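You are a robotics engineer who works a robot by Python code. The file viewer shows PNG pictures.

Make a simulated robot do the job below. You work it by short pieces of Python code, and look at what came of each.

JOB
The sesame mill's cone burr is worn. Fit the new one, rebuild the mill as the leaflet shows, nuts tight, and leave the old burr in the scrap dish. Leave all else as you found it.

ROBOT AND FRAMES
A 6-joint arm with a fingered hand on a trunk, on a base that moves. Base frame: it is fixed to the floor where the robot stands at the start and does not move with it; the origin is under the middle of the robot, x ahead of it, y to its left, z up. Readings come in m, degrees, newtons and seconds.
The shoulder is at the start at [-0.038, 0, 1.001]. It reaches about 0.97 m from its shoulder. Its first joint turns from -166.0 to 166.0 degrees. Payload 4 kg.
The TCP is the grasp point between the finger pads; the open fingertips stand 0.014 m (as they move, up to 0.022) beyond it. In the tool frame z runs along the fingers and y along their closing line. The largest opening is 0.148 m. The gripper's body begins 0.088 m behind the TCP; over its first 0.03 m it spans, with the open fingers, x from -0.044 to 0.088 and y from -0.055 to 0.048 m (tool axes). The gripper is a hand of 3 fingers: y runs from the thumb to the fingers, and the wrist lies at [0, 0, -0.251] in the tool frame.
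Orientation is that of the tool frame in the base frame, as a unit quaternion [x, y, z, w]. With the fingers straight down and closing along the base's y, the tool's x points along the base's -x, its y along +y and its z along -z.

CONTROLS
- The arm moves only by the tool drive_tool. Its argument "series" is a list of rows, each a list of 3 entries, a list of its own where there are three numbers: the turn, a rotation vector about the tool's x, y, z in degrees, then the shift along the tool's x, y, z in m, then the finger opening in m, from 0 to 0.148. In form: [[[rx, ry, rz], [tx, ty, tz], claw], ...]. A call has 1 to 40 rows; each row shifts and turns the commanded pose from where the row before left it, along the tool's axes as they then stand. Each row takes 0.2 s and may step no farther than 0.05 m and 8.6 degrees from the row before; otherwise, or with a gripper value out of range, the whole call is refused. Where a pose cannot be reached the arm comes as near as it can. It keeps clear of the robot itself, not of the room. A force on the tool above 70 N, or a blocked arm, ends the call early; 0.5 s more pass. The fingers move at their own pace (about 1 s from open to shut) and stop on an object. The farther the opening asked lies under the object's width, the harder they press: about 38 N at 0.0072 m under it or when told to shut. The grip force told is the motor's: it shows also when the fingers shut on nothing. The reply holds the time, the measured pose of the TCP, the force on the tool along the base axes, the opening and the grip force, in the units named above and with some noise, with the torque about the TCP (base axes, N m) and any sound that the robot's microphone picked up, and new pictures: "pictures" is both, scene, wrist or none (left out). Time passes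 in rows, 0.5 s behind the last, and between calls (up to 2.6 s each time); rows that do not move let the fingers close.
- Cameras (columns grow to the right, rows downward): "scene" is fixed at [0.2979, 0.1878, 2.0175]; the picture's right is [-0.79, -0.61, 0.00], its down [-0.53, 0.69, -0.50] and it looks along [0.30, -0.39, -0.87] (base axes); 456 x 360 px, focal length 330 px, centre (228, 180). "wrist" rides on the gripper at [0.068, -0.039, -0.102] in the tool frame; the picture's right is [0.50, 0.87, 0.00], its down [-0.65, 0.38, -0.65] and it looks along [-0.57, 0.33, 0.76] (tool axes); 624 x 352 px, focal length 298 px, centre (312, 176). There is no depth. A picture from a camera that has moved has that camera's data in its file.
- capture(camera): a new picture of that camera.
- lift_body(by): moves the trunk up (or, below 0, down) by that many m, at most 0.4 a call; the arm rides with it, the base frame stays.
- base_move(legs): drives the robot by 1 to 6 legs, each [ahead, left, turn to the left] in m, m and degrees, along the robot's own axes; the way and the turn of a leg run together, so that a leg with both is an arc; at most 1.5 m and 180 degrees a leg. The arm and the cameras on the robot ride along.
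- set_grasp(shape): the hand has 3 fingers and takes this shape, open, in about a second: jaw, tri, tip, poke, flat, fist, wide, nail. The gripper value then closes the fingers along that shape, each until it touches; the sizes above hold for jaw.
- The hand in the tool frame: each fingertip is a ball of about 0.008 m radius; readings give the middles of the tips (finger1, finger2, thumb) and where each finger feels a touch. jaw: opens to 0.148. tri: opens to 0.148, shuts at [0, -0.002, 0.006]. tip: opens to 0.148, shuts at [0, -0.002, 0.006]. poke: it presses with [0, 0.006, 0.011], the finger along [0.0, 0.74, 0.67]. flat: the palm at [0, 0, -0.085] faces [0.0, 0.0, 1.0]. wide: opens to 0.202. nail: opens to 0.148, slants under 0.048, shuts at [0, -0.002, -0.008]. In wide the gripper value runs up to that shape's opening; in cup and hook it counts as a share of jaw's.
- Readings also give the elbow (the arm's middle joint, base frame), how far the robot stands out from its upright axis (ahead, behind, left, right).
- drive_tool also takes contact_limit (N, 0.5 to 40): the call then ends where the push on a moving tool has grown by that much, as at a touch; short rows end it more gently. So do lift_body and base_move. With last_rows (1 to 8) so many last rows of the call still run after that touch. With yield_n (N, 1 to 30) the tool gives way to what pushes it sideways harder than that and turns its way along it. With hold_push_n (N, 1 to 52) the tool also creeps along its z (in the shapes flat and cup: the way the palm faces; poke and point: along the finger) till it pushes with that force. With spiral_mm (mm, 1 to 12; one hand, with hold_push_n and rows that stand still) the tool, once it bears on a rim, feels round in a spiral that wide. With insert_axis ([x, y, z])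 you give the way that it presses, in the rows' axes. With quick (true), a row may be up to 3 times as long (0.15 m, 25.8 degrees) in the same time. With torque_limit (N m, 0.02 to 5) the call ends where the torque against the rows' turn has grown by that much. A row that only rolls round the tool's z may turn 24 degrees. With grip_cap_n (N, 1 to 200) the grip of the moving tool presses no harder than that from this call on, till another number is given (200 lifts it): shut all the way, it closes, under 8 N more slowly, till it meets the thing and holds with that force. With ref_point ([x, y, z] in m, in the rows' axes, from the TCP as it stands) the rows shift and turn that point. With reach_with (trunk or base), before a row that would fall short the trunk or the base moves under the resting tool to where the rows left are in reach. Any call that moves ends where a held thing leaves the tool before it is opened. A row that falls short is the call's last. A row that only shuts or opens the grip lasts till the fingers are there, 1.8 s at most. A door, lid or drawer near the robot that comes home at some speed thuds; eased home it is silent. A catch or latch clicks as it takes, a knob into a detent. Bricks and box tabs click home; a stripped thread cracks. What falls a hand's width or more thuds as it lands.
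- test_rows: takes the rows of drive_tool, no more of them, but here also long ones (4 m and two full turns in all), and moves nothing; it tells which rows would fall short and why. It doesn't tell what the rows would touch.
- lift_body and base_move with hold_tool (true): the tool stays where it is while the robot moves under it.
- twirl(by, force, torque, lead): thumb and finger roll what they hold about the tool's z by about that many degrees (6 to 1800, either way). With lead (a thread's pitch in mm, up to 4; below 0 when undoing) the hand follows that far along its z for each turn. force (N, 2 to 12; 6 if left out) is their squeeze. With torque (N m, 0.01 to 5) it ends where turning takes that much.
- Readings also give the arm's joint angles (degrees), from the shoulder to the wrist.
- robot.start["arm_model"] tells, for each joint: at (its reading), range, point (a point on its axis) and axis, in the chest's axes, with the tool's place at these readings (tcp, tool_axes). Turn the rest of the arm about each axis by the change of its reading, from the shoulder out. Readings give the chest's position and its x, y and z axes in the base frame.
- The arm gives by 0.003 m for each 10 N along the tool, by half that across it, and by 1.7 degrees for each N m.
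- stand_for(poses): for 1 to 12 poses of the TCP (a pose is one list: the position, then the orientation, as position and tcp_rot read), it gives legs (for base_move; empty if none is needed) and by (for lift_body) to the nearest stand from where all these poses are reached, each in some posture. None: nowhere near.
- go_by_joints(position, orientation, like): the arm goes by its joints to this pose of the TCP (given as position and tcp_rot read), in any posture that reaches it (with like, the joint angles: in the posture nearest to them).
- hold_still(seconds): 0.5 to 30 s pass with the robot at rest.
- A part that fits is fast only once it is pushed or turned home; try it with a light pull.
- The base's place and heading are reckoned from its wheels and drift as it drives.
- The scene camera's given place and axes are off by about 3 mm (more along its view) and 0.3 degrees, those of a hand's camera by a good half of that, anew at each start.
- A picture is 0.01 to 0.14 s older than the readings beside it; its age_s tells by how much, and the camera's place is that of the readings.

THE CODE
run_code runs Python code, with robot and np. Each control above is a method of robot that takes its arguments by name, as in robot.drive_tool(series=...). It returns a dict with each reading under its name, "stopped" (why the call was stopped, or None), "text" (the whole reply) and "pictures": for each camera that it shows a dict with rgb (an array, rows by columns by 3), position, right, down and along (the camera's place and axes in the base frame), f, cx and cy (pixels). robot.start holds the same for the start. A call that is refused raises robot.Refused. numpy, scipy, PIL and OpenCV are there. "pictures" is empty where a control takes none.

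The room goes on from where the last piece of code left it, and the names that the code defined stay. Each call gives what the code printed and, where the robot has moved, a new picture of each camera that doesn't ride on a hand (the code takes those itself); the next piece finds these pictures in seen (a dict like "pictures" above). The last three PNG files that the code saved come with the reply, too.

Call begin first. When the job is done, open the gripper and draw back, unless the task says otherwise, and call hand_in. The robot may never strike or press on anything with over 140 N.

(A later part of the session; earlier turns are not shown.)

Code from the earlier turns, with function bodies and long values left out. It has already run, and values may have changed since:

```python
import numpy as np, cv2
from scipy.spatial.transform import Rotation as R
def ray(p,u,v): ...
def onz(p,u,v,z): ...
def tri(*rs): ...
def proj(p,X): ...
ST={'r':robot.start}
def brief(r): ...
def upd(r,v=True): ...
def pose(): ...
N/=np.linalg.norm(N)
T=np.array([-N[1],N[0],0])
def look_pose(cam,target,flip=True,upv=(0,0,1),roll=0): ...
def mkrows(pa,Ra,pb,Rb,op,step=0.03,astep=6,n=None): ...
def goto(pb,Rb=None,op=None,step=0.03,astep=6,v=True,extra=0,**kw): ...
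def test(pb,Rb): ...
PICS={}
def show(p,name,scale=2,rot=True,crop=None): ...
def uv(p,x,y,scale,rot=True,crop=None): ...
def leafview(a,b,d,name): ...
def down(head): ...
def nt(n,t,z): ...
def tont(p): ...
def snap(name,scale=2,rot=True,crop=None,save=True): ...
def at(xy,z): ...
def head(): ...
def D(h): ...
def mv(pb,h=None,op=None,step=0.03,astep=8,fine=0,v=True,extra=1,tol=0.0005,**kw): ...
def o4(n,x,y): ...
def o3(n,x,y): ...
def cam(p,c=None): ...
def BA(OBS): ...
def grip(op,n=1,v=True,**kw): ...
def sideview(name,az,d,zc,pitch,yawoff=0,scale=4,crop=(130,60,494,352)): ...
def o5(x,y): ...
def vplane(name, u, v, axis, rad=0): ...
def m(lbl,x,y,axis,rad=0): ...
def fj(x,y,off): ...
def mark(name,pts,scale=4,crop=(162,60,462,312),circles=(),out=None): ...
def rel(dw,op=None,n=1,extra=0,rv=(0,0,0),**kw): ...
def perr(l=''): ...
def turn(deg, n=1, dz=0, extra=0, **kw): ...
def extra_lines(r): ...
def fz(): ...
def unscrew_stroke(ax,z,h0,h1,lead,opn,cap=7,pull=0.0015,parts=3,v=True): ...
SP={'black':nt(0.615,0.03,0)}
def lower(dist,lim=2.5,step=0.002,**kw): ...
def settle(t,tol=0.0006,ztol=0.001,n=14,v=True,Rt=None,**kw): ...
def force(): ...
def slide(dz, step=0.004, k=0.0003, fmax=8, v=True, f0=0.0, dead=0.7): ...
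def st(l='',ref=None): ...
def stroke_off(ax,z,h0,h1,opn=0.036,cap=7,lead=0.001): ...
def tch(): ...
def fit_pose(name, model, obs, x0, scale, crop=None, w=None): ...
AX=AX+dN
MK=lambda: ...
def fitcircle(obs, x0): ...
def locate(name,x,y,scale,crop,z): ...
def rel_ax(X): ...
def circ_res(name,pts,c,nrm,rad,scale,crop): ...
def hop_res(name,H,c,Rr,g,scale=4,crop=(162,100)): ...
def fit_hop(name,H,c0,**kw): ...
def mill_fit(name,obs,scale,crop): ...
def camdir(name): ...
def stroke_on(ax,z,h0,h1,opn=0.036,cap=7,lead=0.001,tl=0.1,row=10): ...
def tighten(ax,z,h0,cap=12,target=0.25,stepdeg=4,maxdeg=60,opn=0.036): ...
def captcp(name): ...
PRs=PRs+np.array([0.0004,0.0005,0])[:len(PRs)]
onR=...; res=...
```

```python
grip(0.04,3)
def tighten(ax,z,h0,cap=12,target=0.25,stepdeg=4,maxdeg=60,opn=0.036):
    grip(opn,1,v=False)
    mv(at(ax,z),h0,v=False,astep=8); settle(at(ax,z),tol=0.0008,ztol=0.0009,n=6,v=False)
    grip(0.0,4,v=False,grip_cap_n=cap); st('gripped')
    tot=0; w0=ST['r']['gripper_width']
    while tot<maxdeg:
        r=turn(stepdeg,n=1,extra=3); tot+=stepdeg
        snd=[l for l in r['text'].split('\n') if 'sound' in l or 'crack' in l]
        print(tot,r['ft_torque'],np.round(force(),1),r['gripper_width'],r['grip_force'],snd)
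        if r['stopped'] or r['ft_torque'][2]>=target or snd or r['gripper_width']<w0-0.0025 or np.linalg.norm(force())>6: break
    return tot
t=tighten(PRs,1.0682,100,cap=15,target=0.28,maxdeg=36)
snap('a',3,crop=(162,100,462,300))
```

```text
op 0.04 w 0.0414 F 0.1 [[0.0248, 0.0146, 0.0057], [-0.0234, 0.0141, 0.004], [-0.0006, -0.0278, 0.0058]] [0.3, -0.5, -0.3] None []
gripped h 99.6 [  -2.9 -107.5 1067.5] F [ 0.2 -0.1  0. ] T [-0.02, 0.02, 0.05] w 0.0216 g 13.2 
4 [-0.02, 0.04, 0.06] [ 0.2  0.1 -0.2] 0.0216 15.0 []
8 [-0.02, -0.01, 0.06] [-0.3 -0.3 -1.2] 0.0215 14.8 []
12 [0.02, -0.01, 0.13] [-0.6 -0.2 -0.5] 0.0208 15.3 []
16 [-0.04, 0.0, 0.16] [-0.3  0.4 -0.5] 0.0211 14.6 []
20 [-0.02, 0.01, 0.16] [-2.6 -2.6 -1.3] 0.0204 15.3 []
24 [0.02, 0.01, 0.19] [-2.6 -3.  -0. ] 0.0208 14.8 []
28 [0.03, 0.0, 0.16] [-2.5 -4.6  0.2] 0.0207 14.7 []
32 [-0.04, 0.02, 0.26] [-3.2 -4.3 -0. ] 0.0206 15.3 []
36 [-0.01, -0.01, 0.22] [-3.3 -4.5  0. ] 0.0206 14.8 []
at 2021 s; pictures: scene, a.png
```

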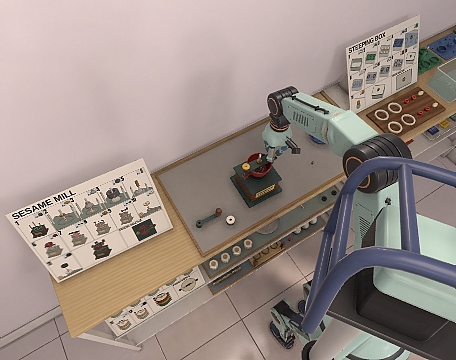

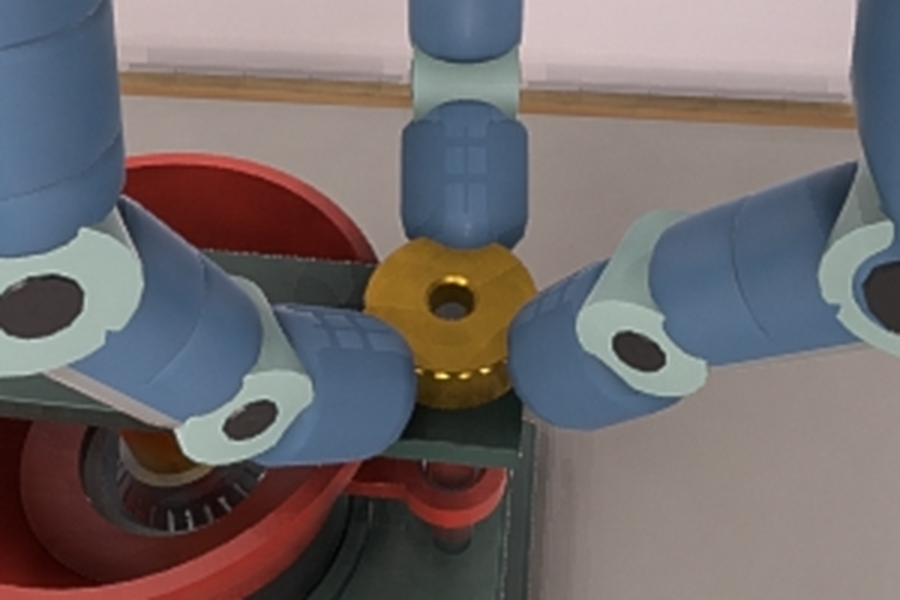

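```python
grip(0.04,3)
p,_=pose()
mv(at(p[:2],1.16),op=0.04,v=False)
mv(at(AX-0.02*N,1.16),60,v=False)
snap('top',2)
C=SP['crank']
mv(at(C[:2],1.16),30,v=False)
mv(at(C[:2],0.96),30,v=False); settle(at(C[:2],0.96))
snap('cr',2)
```

```text
op 0.04 w 0.0396 F 0.1 [[0.0248, 0.0127, 0.0057], [-0.0243, 0.0142, 0.0068], [-0.0002, -0.028, 0.0062]] [-0.1, -0.1, -0.4] None []
settled 7 [-0.1 -0.8  0.4] [-0.16 -0.01 -0.05] F [-0.9, 0.0, -0.4]
at 2035 s; pictures: scene, top.png, cr.png
```

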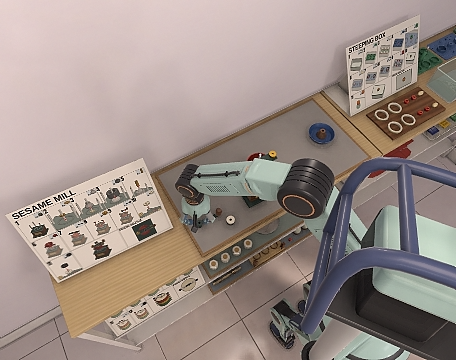

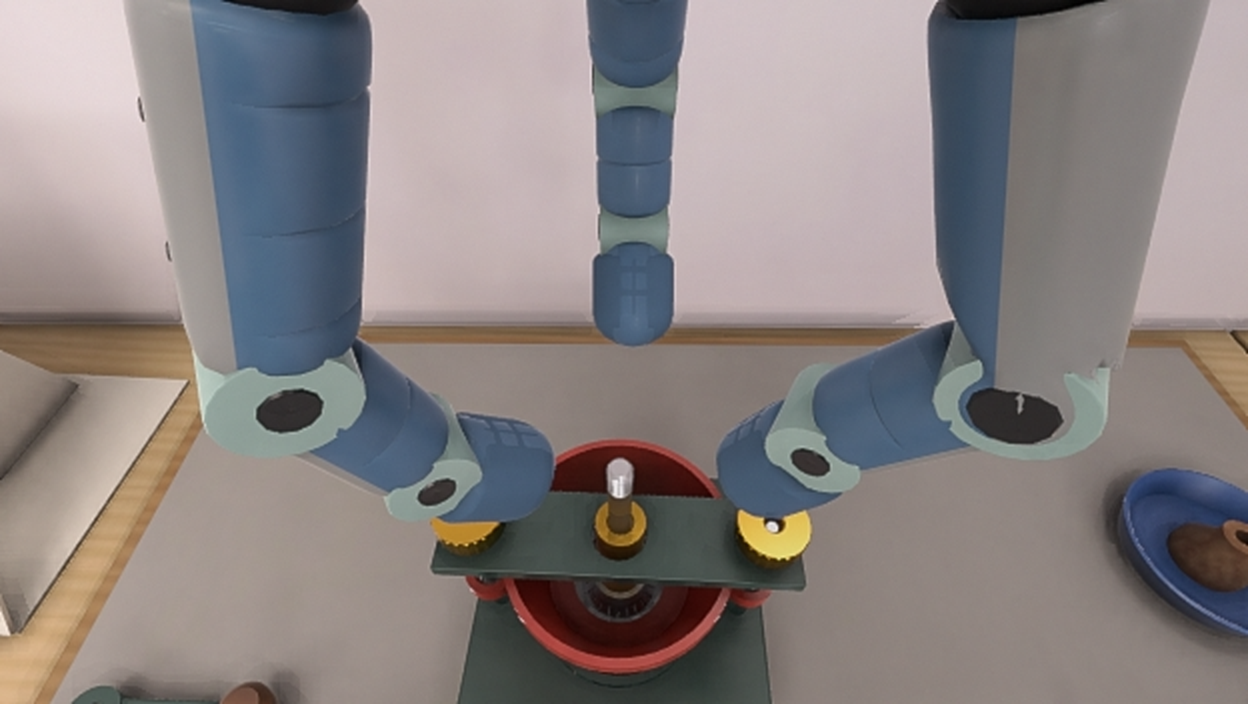

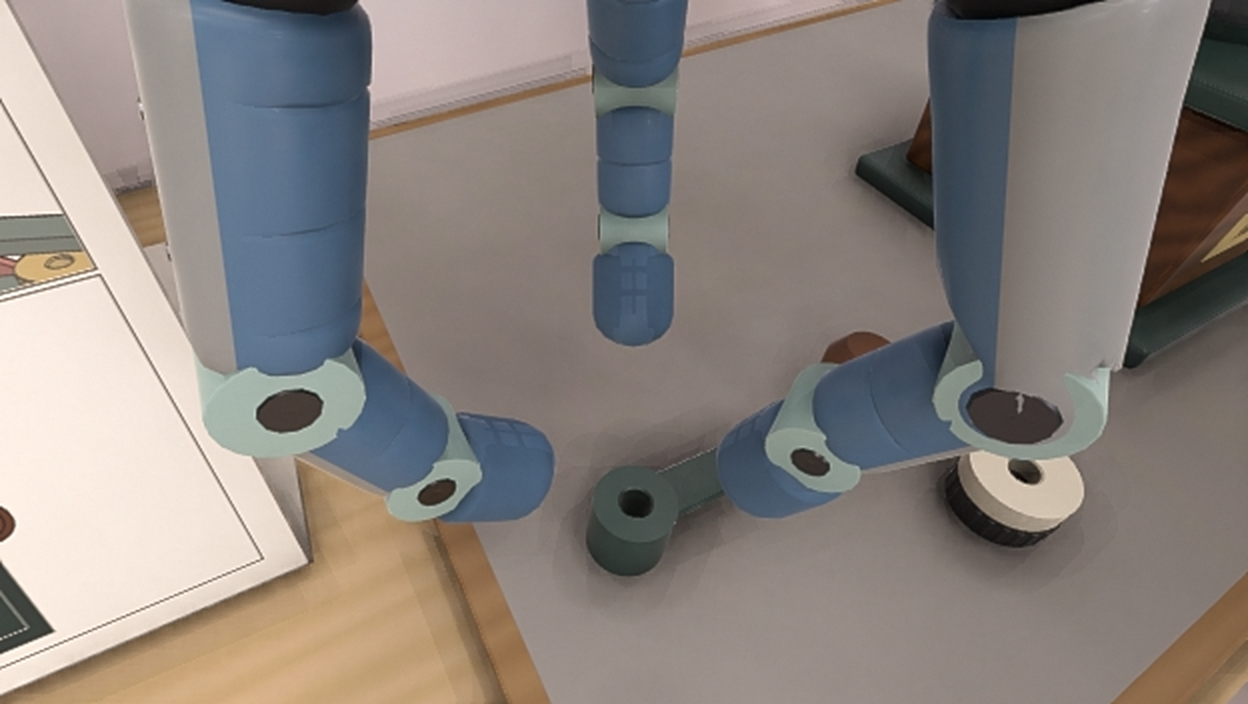

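```python
print('shaft',rel_ax(locate('top',620,467,2,(0,0),1.1)),'R',rel_ax(locate('top',773,524,2,(0,0),1.0663)))
mv(at(C[:2]-0.03*T[:2],0.97),60,op=0.075,v=False); settle(at(C[:2]-0.03*T[:2],0.97))
snap('cr2',5,crop=(212,190,452,352))
show(PICS['cr'],'cr',6,True,(272,150,472,300))
```

```text
shaft [  -3.1   -0.2 1100. ] R [  -6.   -53.5 1066.3]
settled 6 [ 0.6  0.4 -1.1] [0.05 0.1  0.11] F [-0.1, 0.1, -0.7]
at 2041 s; pictures: scene, cr2.png, cr.png
```

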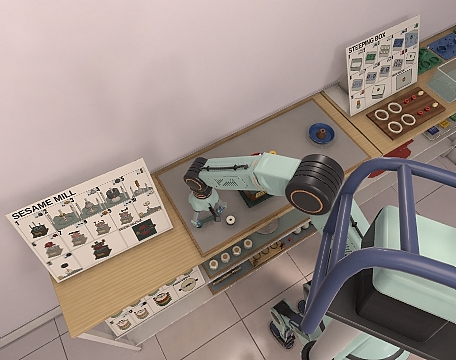

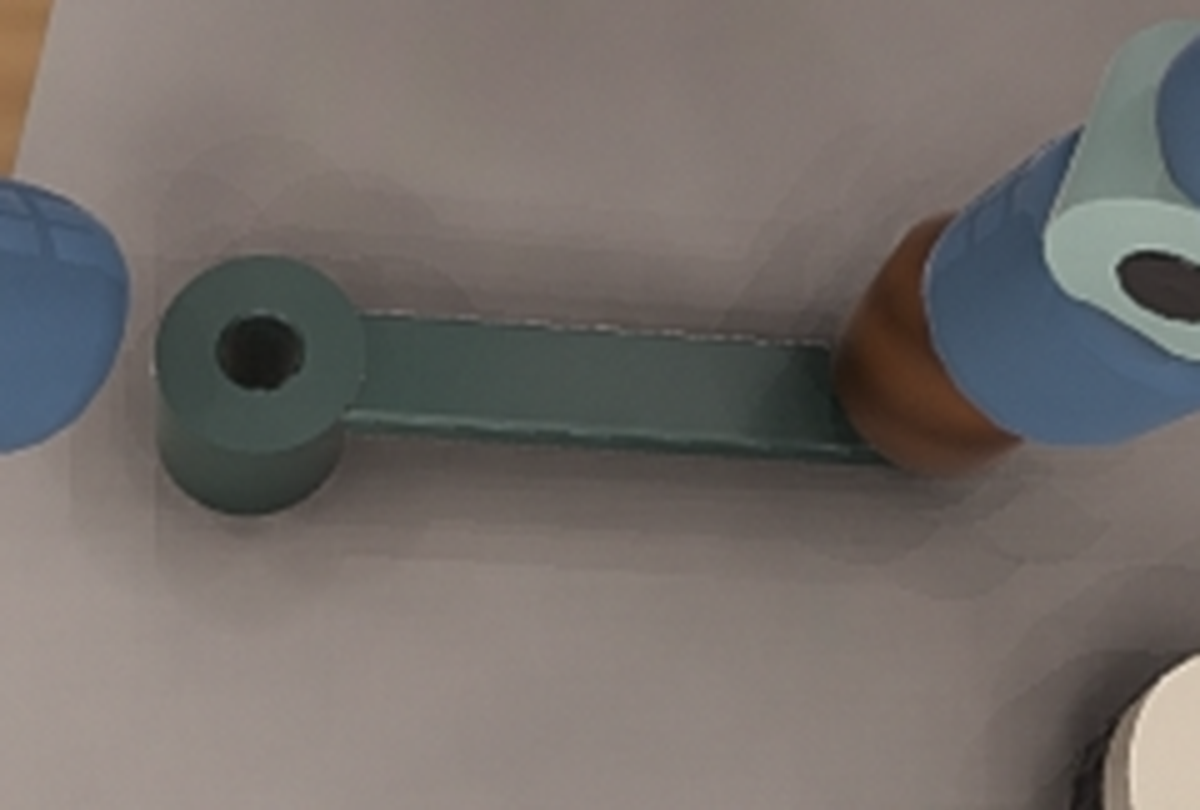

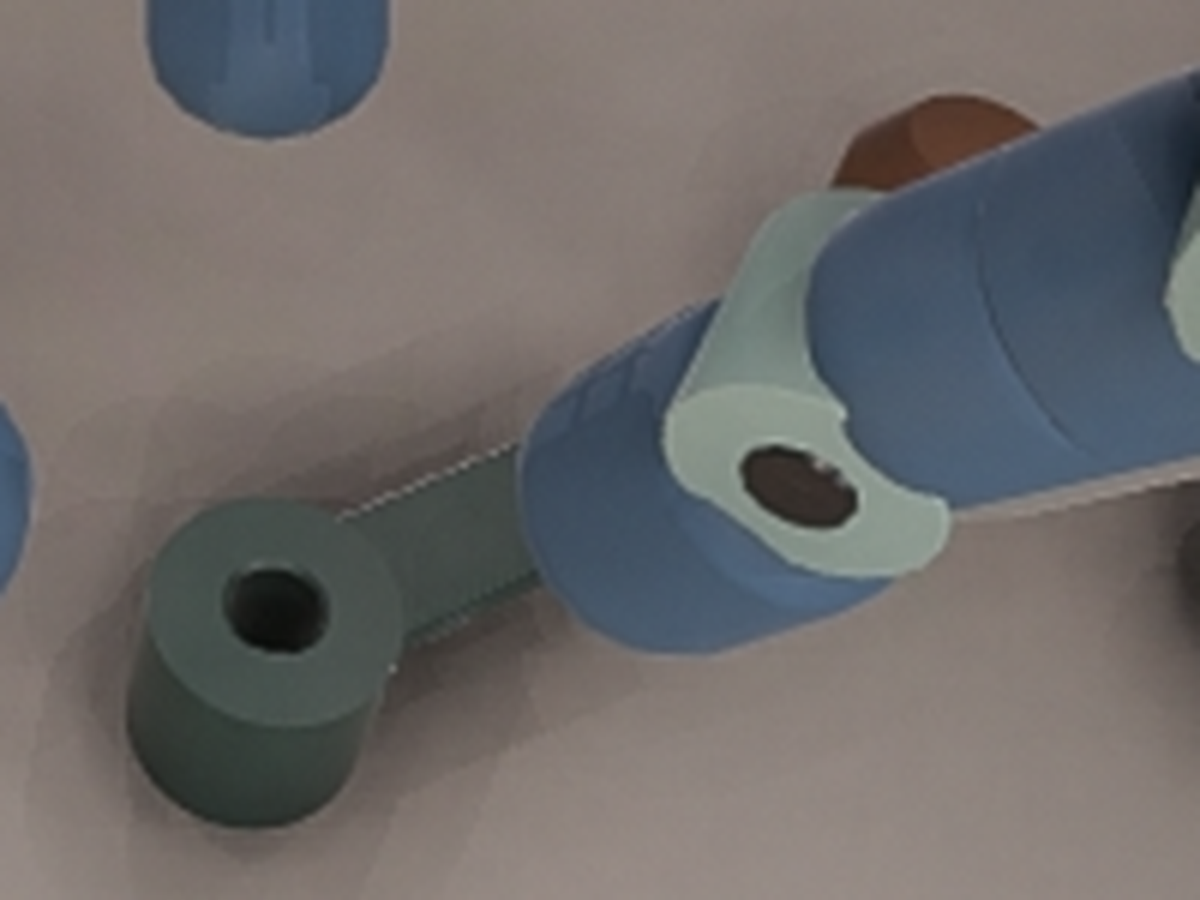

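```python
H1=locate('cr2',260,352,5,(212,190),0.9106); H2=locate('cr',276,609,6,(272,150),0.9106)
print(tont(H1),tont(H2),tont(C))
H=(H1+H2)/2
def Rtilt(a,h): return R.from_rotvec(np.radians(a)*N)*D(h)
axc=R.from_rotvec(np.radians(9)*N).apply([0,0,1])
for nm,cr,sc in (('cr',(272,150,472,300),6),):
    mark(nm,[H,H-axc*0.0195,H-axc*0.0195-0.0118*camdir(nm)],crop=cr,scale=sc,out='m1')
Rg=Rtilt(11,30)
G=H-axc*0.003
mv(at(G[:2],0.96),30,op=0.04,v=False)
goto(G+axc*0.025,Rg); settle(G+axc*0.025,Rt=Rg)
snap('cr3',2,save=False); mark('cr3',[H,H-axc*0.0195],circles=[(H,0.0118)])
```

```text
[0.6626 0.1364 0.9106] [0.6606 0.1356 0.9106] [0.664  0.1362 0.9074]
clock=2042.6 | position=[0.6667, -0.1096, 0.9328] | contact_force=[-0.1, 0.6, 0.3] | ft_torque=[-0.03, -0.01, 0.03] | gripper_width=0.0386 | grip_force=0.0 | stopped= None
  err mm [ 0.7 -1.4  0.5] deg 0.34 J [-26.1, 30.5, 0.0, 96.9, 10.0, 40.8, -10.4]
settled 5 [-0.   0.4 -0.8] [ 0.08  0.04 -0.08] F [0.5, 0.5, 1.0]
at 2046 s; pictures: scene, m1.png, cr3.png
```

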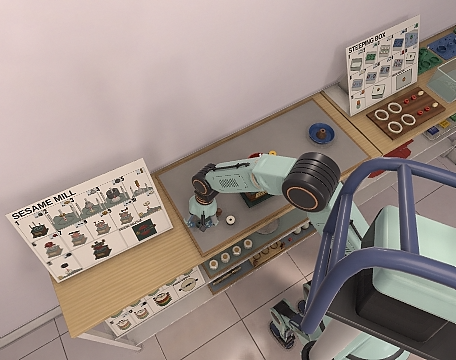

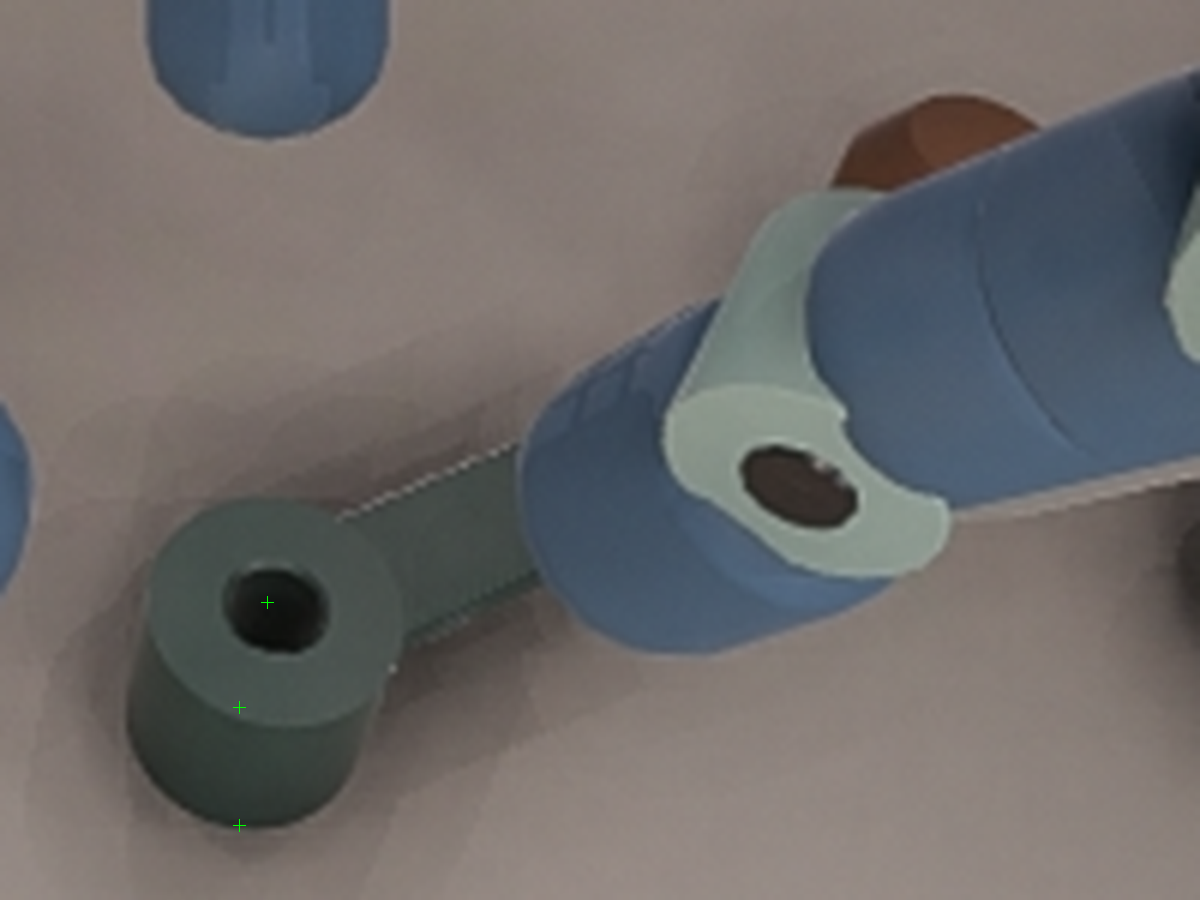

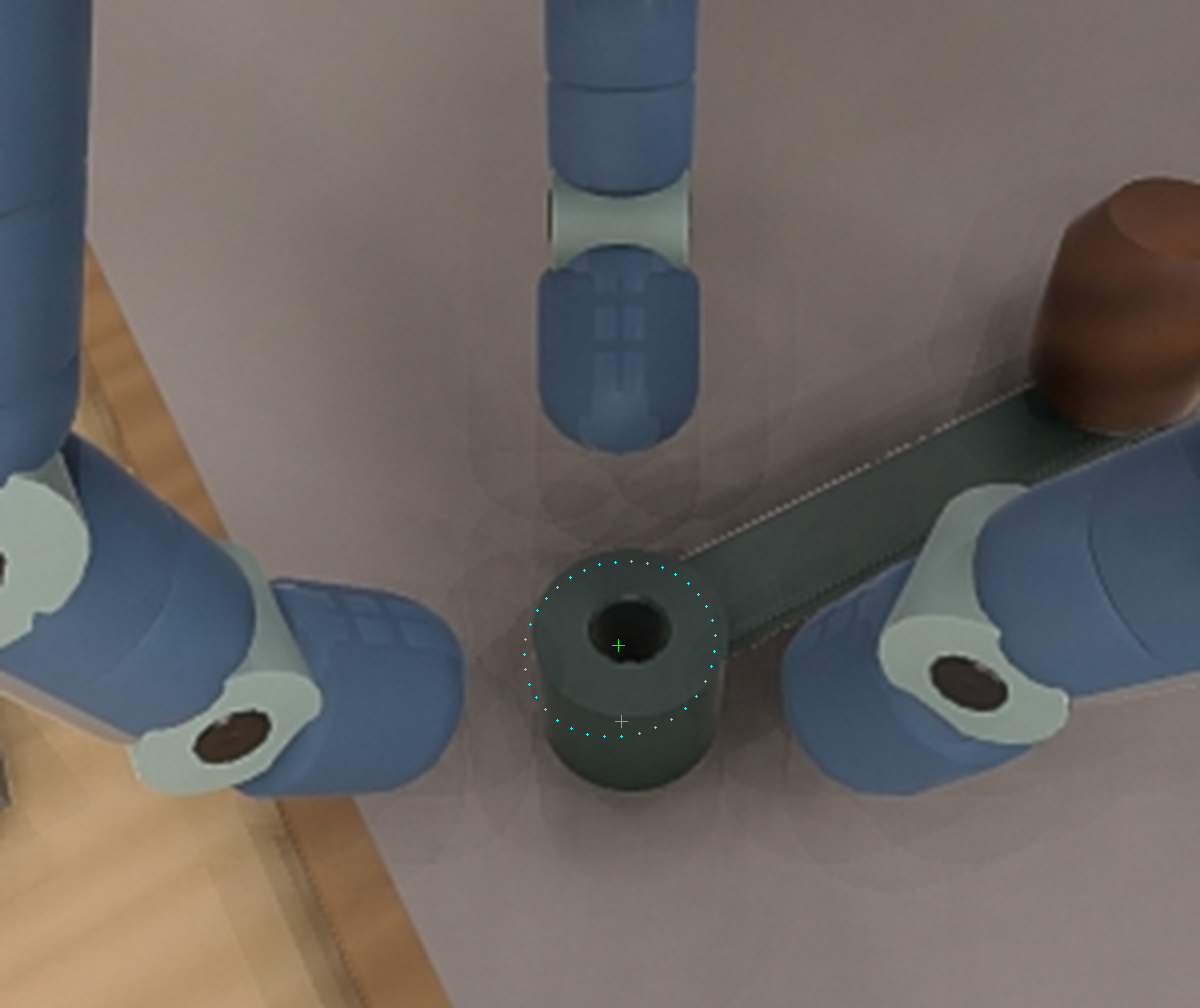

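```python
H3=locate('cr3',630,629,4,(162,60),0.9106); print(tont(H3),tont(H))
H=(H+2*H3)/3
G=H-axc*0.003
goto(G+axc*0.004,Rg,step=0.008,v=False); settle(G,Rt=Rg)
snap('cr3',2,save=False); pc=captcp('cr3'); mark('cr3',[H,pc+axc*0.003],circles=[])
st()
```

```text
[0.6626 0.1337 0.9106] [0.6616 0.136  0.9106]
settled 2 [0.2 0.  0.6] [0.05 0.2  0.09] F [0.9, -0.3, -1.1]
 h 29.5 [-37.  214.7 908.2] F [ 0.9 -0.3 -1.1] T [0.01, -0.01, 0.04] w 0.0386 g 0.0
at 2049 s; pictures: scene, cr3.png
```

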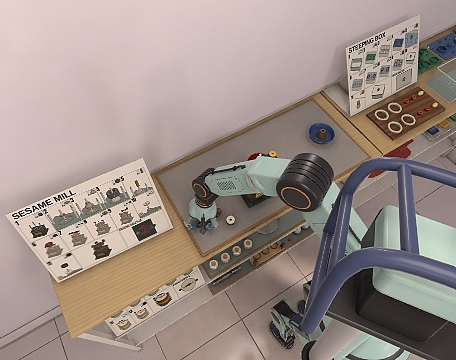

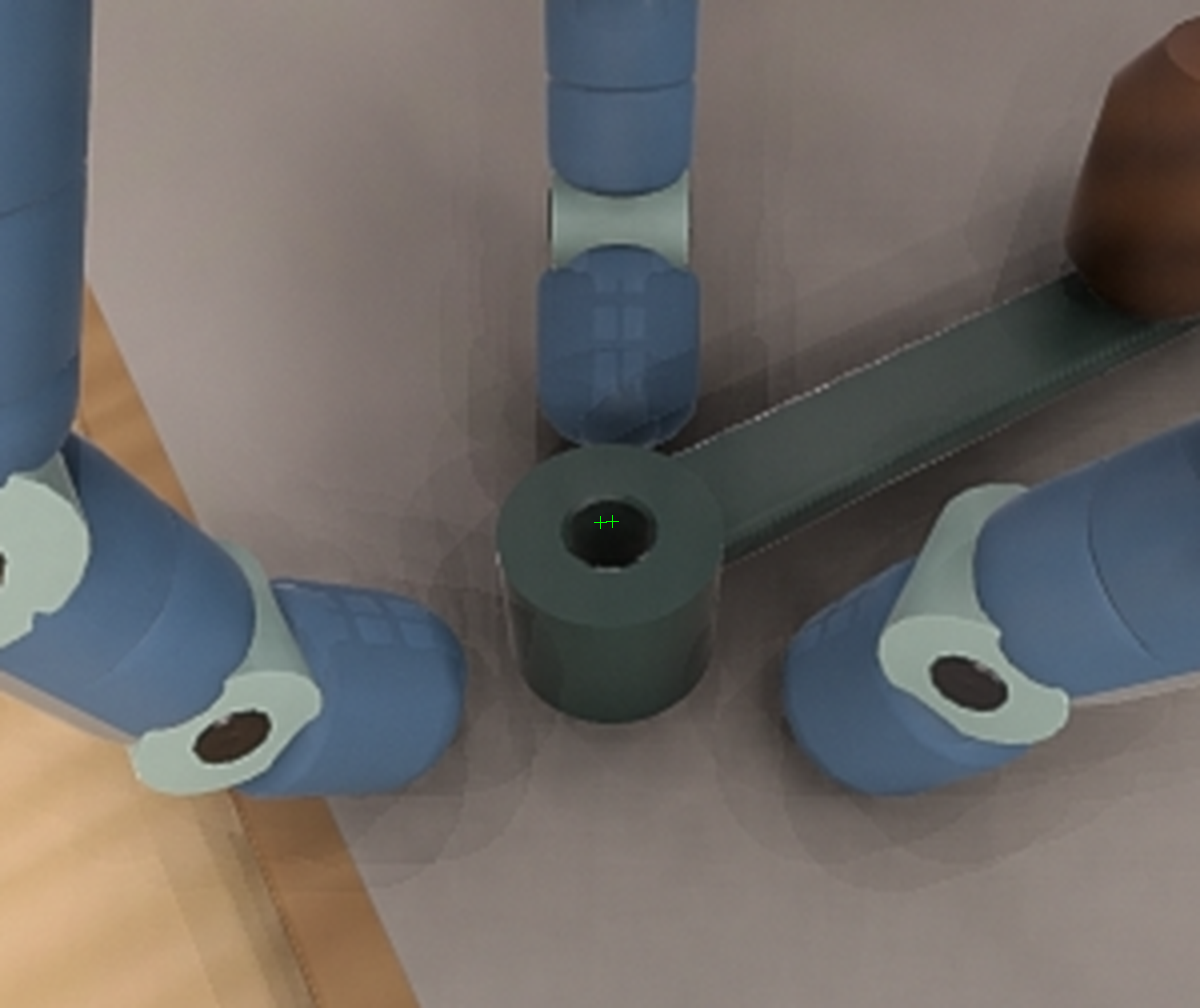

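```python
grip(0.0,5,grip_cap_n=11); st('grip')
snap('k0',2,save=False)
rel(np.array([0,0,0.024]),n=8,extra=2); st('lift')
p,_=pose()
goto(p+[0,0,0.02],D(30),step=0.005,astep=2,extra=2,v=False); ST['h']=30; st('level')
snap('k1',2,save=False)
show(PICS['k0'],'k0',4,True,(222,60,522,290)); show(PICS['k1'],'k1',4,True,(222,60,522,290))
```

```text
op 0.0 w 0.0187 F 10.8 [[0.016, 0.0091, 0.0051], [-0.0136, 0.0081, 0.006], [0.0002, -0.0156, 0.0065]] [0.8, 0.3, -1.1] None ['touch: [[0.0109, 0.0065, 0.0049], [-0.0095, 0.005, 0.0061], [-0.0014, -0.0113, 0.0059]]']
grip h 29.5 [-36.9 215.  908. ] F [0.1 0.3 0.3] T [0.03, 0.01, 0.01] w 0.0187 g 10.8 
lift h 29.6 [-35.3 215.8 931.2] F [-0.2 -0.2 -1.1] T [0.04, -0.01, 0.02] w 0.0188 g 11.1 
level h 30.0 [-35.7 213.7 951.5] F [ 0.  -0.  -1.5] T [0.1, 0.0, -0.02] w 0.0188 g 10.9
at 2055 s; pictures: scene, k0.png, k1.png
```

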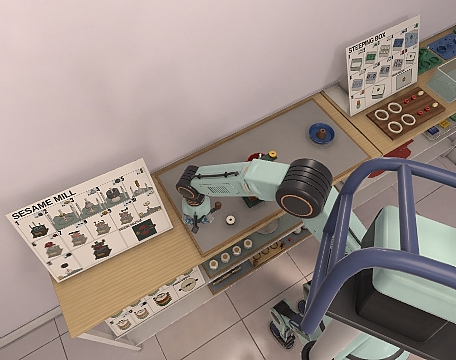

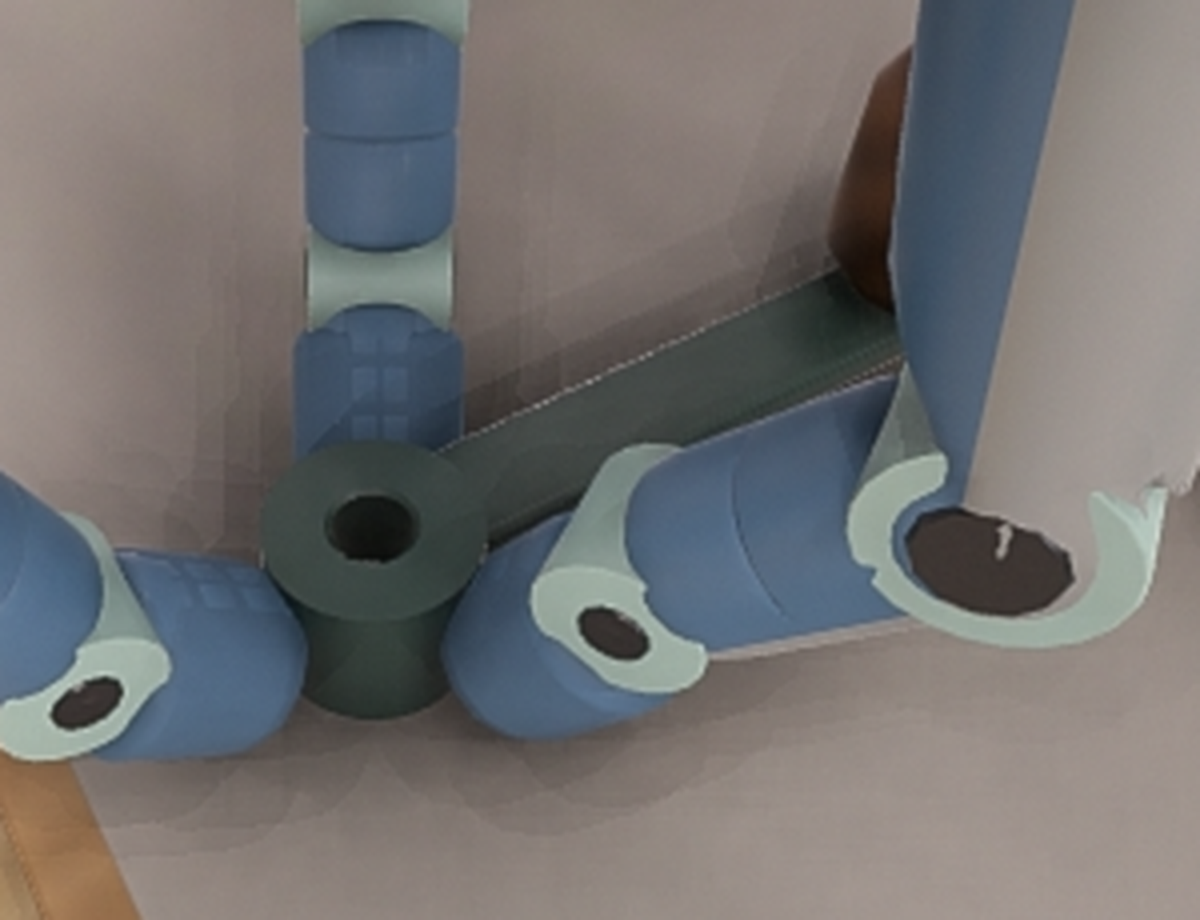

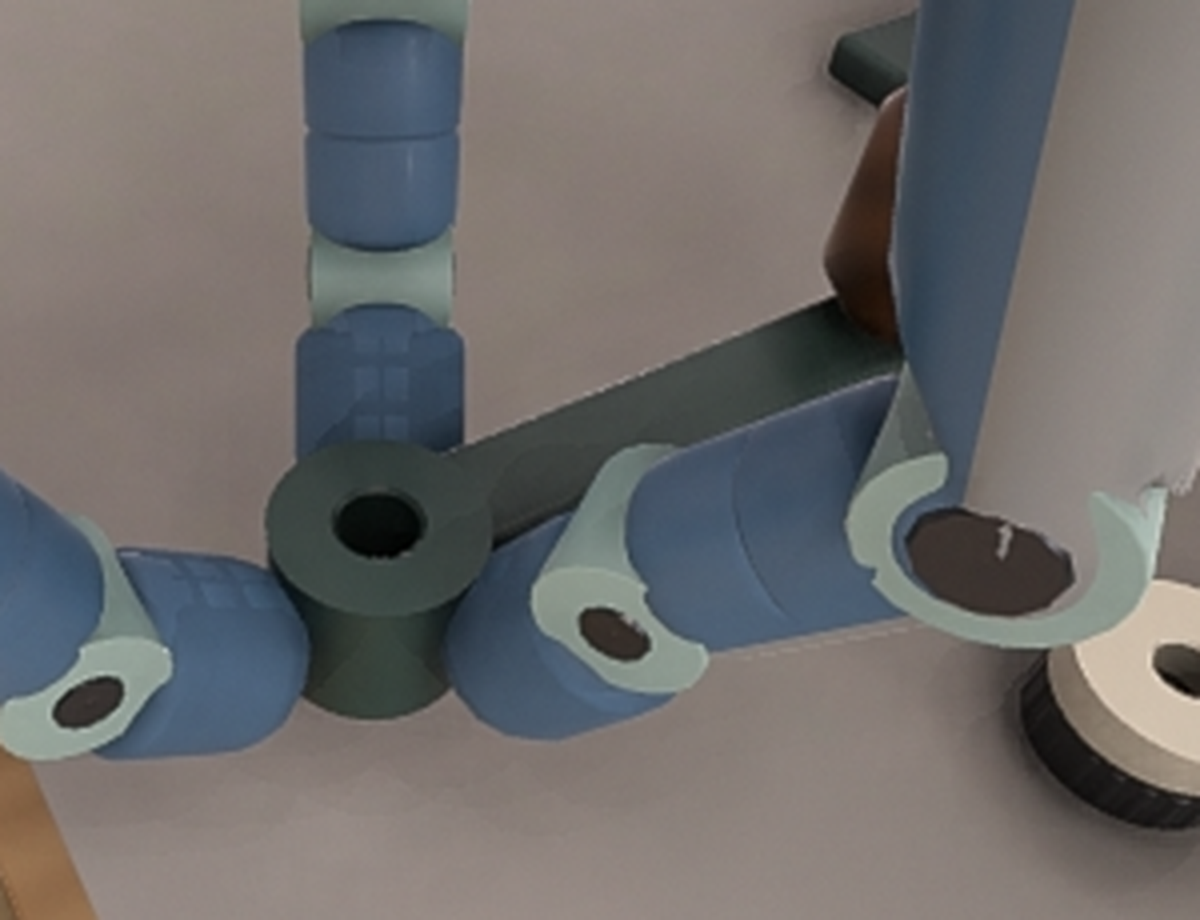

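```python
AX2=AX-0.0027*N-0.0003*T
p,_=pose()
mv(at(p[:2],1.16),30,v=False,step=0.02)
mv(at(AX2,1.16),30,v=False,step=0.02)
Rc=Rtilt(-2.5,28)
goto(at(AX2,1.135),Rc,step=0.01,astep=2,v=False); settle(at(AX2,1.135),Rt=Rc)
snap('k2',4,crop=(222,60,522,310)); st()
```

```text
settled 7 [-0.8 -0.2 -0.2] [-0.04 -0.15  0.07] F [-0.3, 0.9, -1.7]
 h 27.9 [  -3.4  -54.7 1134.8] F [-0.3  0.9 -1.7] T [0.05, 0.0, -0.04] w 0.0183 g 10.6
at 2067 s; pictures: scene, k2.png
```

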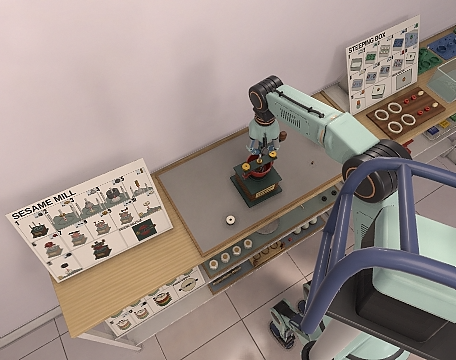

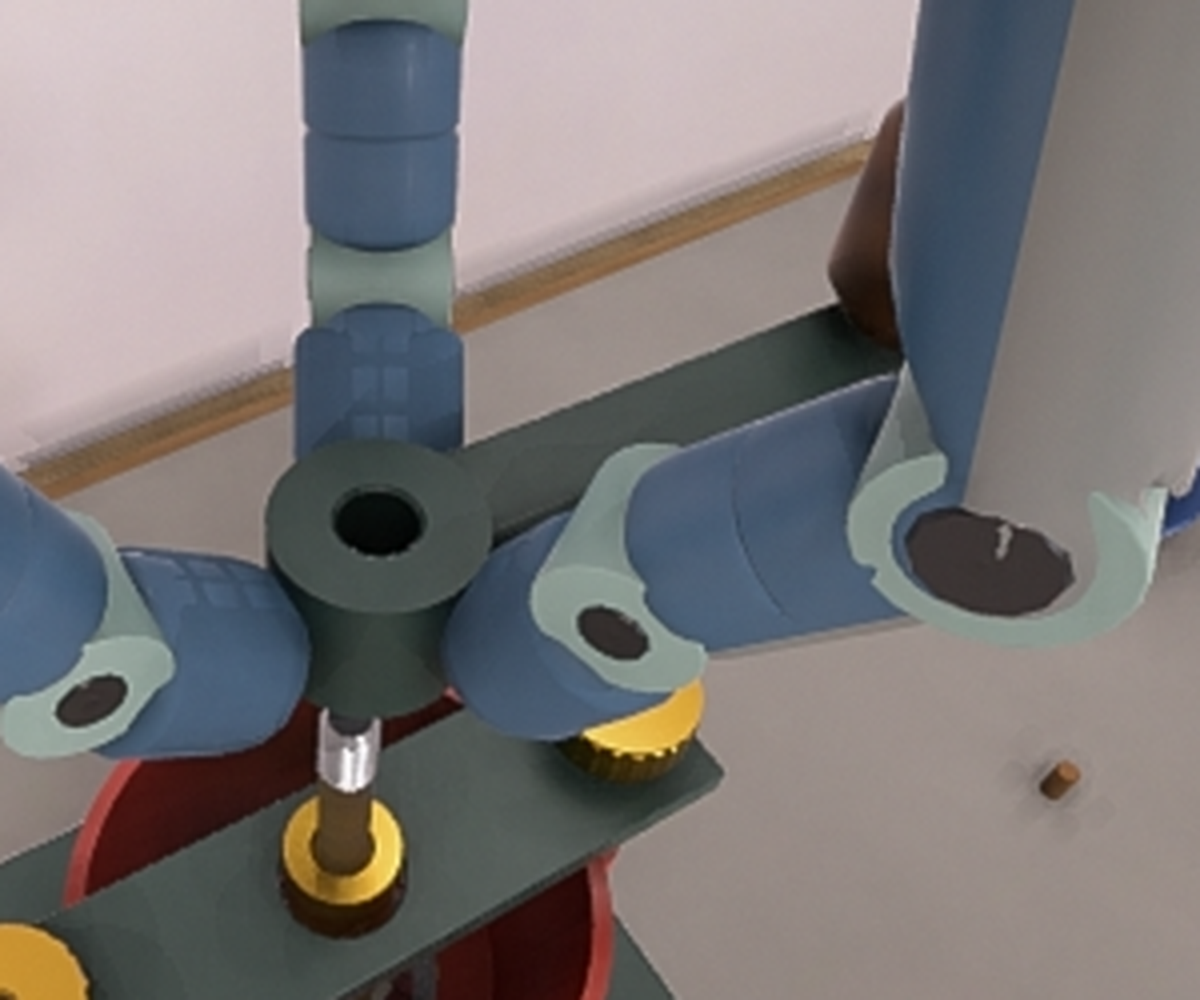

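```python
pc=captcp('k2')
Ht=locate('k2',379,520,4,(222,60),pc[2]+0.0028); S=locate('k2',350,716,4,(222,60),1.100); Sv=locate('k2',344,848,4,(222,60),1.0615)
print('hub',rel_ax(Ht),'shaft',rel_ax(S),'sleeve',rel_ax(Sv),'tcp',rel_ax(pc))
d=(S-Ht); d[2]=0
p,_=pose()
Rc=Rtilt(-3.8,28)
tg=at((p+d)[:2],1.124)
goto(tg,Rc,step=0.004,astep=1,extra=2,v=False)
snap('k3',7,crop=(242,150,402,300)); st()
```

```text
hub [  -3.8   -0.3 1138.6] shaft [  -3.5    1.7 1100. ] sleeve [  -3.9    1.6 1061.5] tcp [  -2.6    1.3 1135.8]
 h 28.0 [  -2.4  -52.6 1125. ] F [-0.1  0.2 -1.4] T [0.04, 0.0, 0.0] w 0.0183 g 11.5
at 2068 s; pictures: scene, k3.png
```

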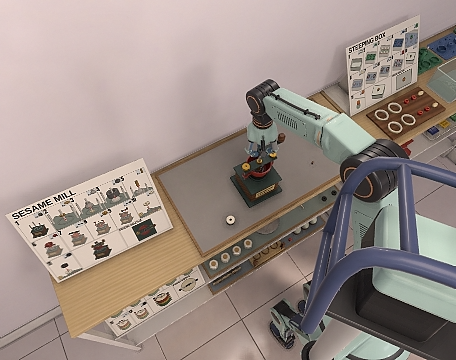

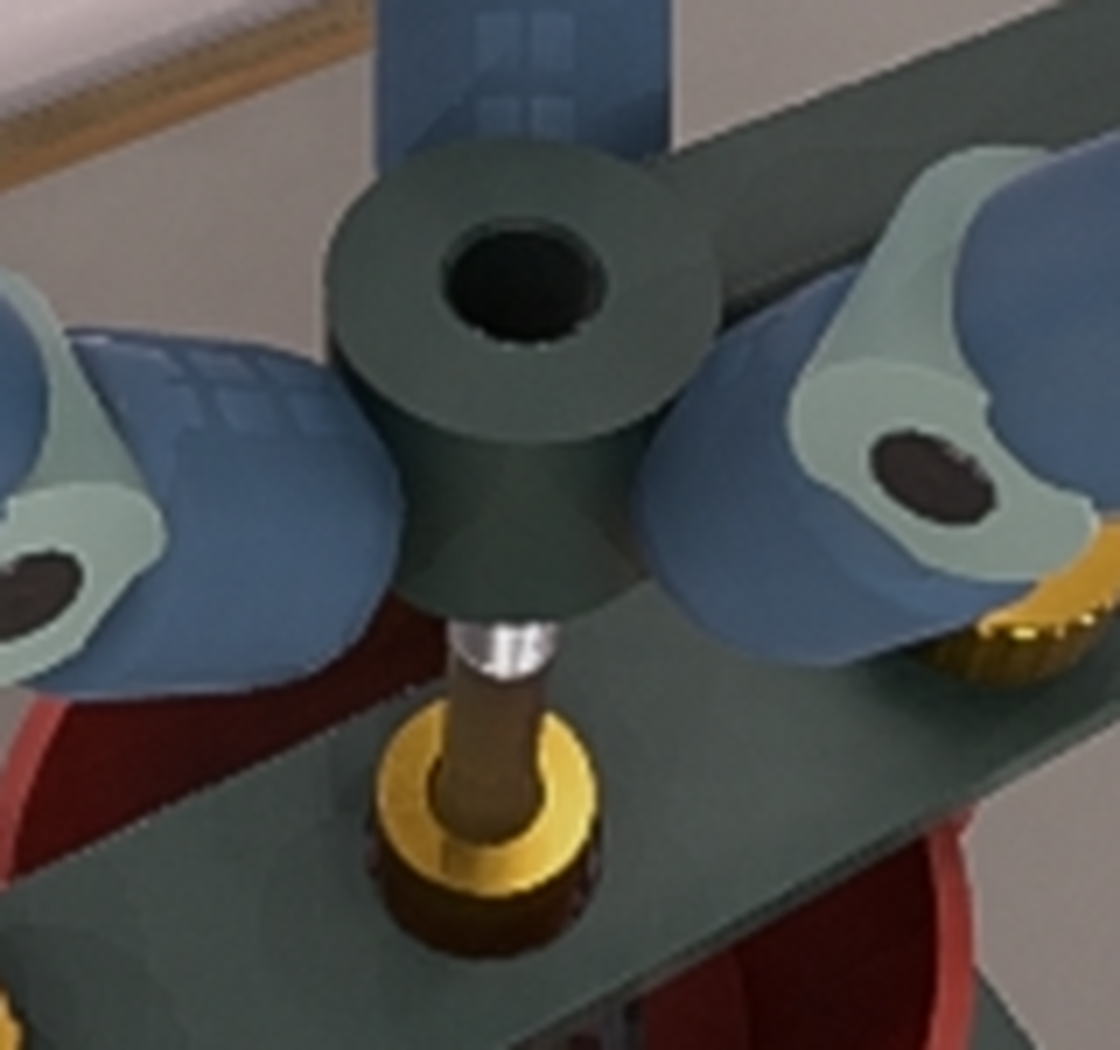

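```python
pc=captcp('k3')
Ht=locate('k3',525,280,7,(242,150),pc[2]+0.0028); Sv=locate('k3',487,791,7,(242,150),1.0615)
Hb=locate('k3',518,622,7,(242,150),pc[2]+0.0028-0.0195)+0.0118*camdir('k3')
print('hub',rel_ax(Ht),'hubbot',rel_ax(Hb),'sleeve',rel_ax(Sv),'tcp',rel_ax(pc))
d=Sv-(Ht+Hb)/2; d[2]=0; print((tont(d)*1000).round(1))
if np.linalg.norm(d)<0.0025:
    rel(d*0.8+[0,0,-0.003],n=2,extra=2); st('pre')
    r=lower(0.014,lim=2.5,step=0.0015)
    snap('k3',7,crop=(242,150,402,300))
```

```text
hub [  -2.     2.6 1128.4] hubbot [  -2.8    1.6 1108.9] sleeve [  -2.3    1.6 1061.5] tcp [  -1.     4.5 1125.6]
[ 0.2 -0.5  0. ]
pre h 27.9 [  -2.7  -52.7 1120.9] F [-0.   0.  -1.2] T [0.06, -0.01, 0.0] w 0.0183 g 11.1 
lower h 28.0 [  -3.2  -52.  1112.9] F [-2.1 -2.1 -1.3] T [0.01, 0.02, -0.03] w 0.0191 g 11.9 ['stopped in row 9: the force on the tool changed by as much as was aske']
at 2071 s; pictures: scene, k3.png
```

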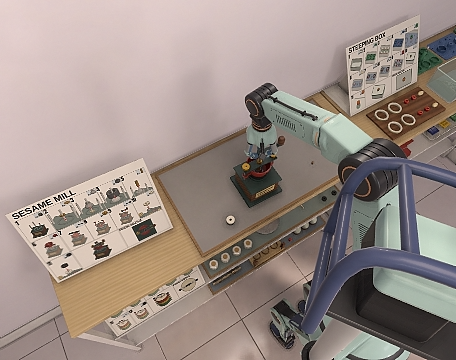

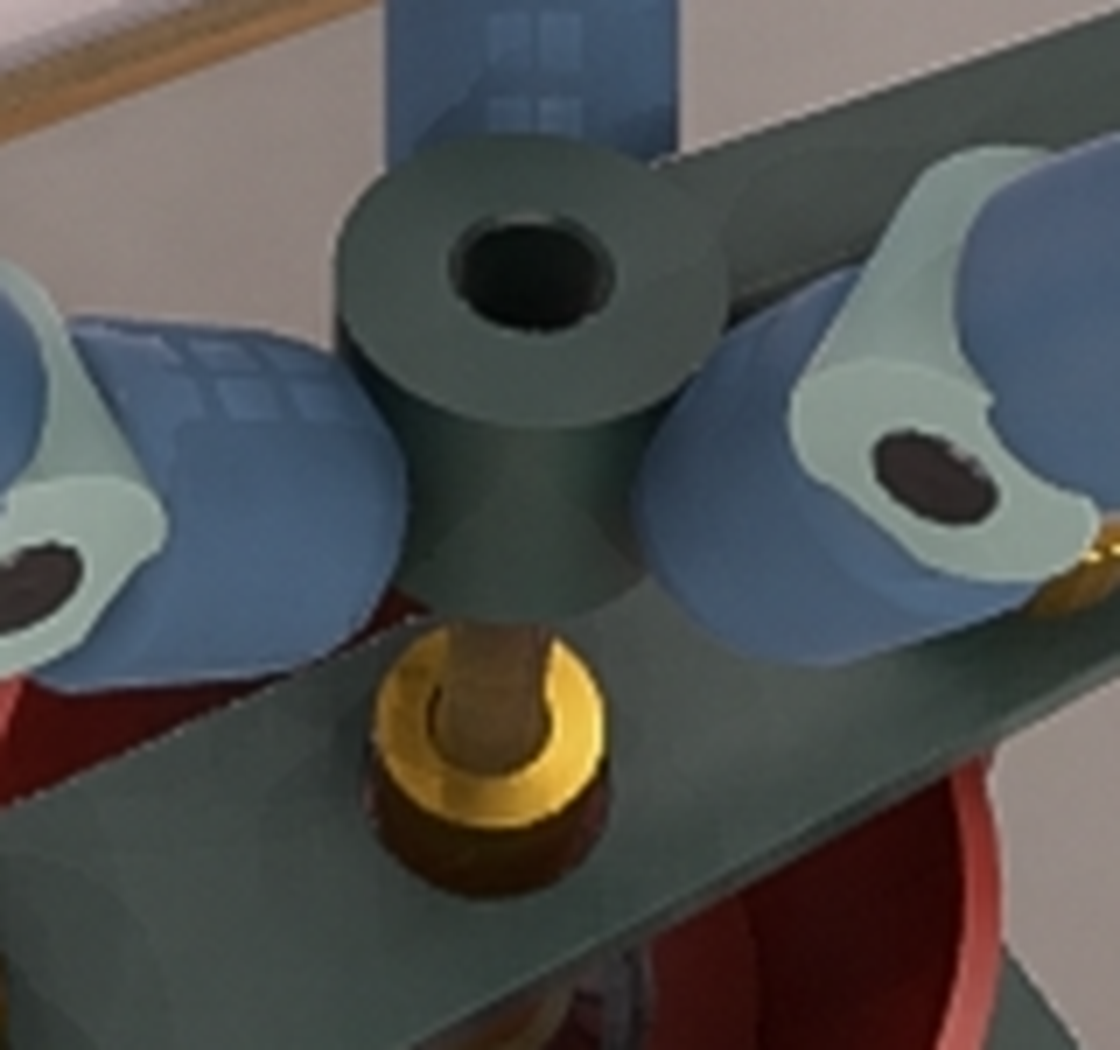

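```python
f=force(); rel(np.array([f[0],f[1],0])*0.0004,extra=3); st('give')
ok=slide(-0.018,step=0.002,k=0.0004,fmax=4,f0=-1.2,dead=0.5)
print(ok)
snap('k3',7,crop=(242,150,402,300))
```

```text
give h 28.0 [  -3.3  -52.4 1112.9] F [-0.9 -0.7 -1. ] T [0.07, -0.02, -0.01] w 0.0192 g 11.5 
  slide h 28.0 [  -2.4  -52.4 1110.7] F [-0.4 -0.4 -1.1] T [0.07, -0.01, -0.05] w 0.0188 g 10.9 
  slide h 28.0 [  -2.7  -52.1 1109.3] F [-0.4 -0.  -1.4] T [0.09, -0.04, 0.0] w 0.0189 g 11.0 
  slide h 28.0 [  -2.2  -51.1 1105.9] F [-0.3 -0.  -1. ] T [0.05, 0.0, 0.02] w 0.0181 g 10.4 
  slide h 28.0 [  -2.8  -53.5 1105.7] F [-0.2 -0.2 -1.2] T [0.1, -0.03, 0.0] w 0.0187 g 10.8 
  slide h 28.0 [  -2.2  -52.6 1102.7] F [ 0.3 -0.1 -1.2] T [0.03, -0.03, 0.0] w 0.0187 g 10.9 
  slide h 28.0 [  -2.8  -53.  1100.4] F [-0.1  0.4 -1. ] T [0.07, -0.05, 0.0] w 0.0187 g 11.0 
  slide h 28.0 [  -2.3  -53.6 1098. ] F [ 0.1  0.7 -1.1] T [0.05, -0.05, -0.01] w 0.0188 g 11.0 
  slide h 28.0 [  -3.4  -53.1 1095.7] F [ 0.2  0.2 -1.2] T [0.08, -0.01, 0.02] w 0.0188 g 11.0 
  slide h 28.0 [  -1.8  -53.1 1095.5] F [-0.2  0.4 -1.4] T [0.04, -0.03, -0.02] w 0.0187 g 11.6 
True
at 2081 s; pictures: scene, k3.png
```

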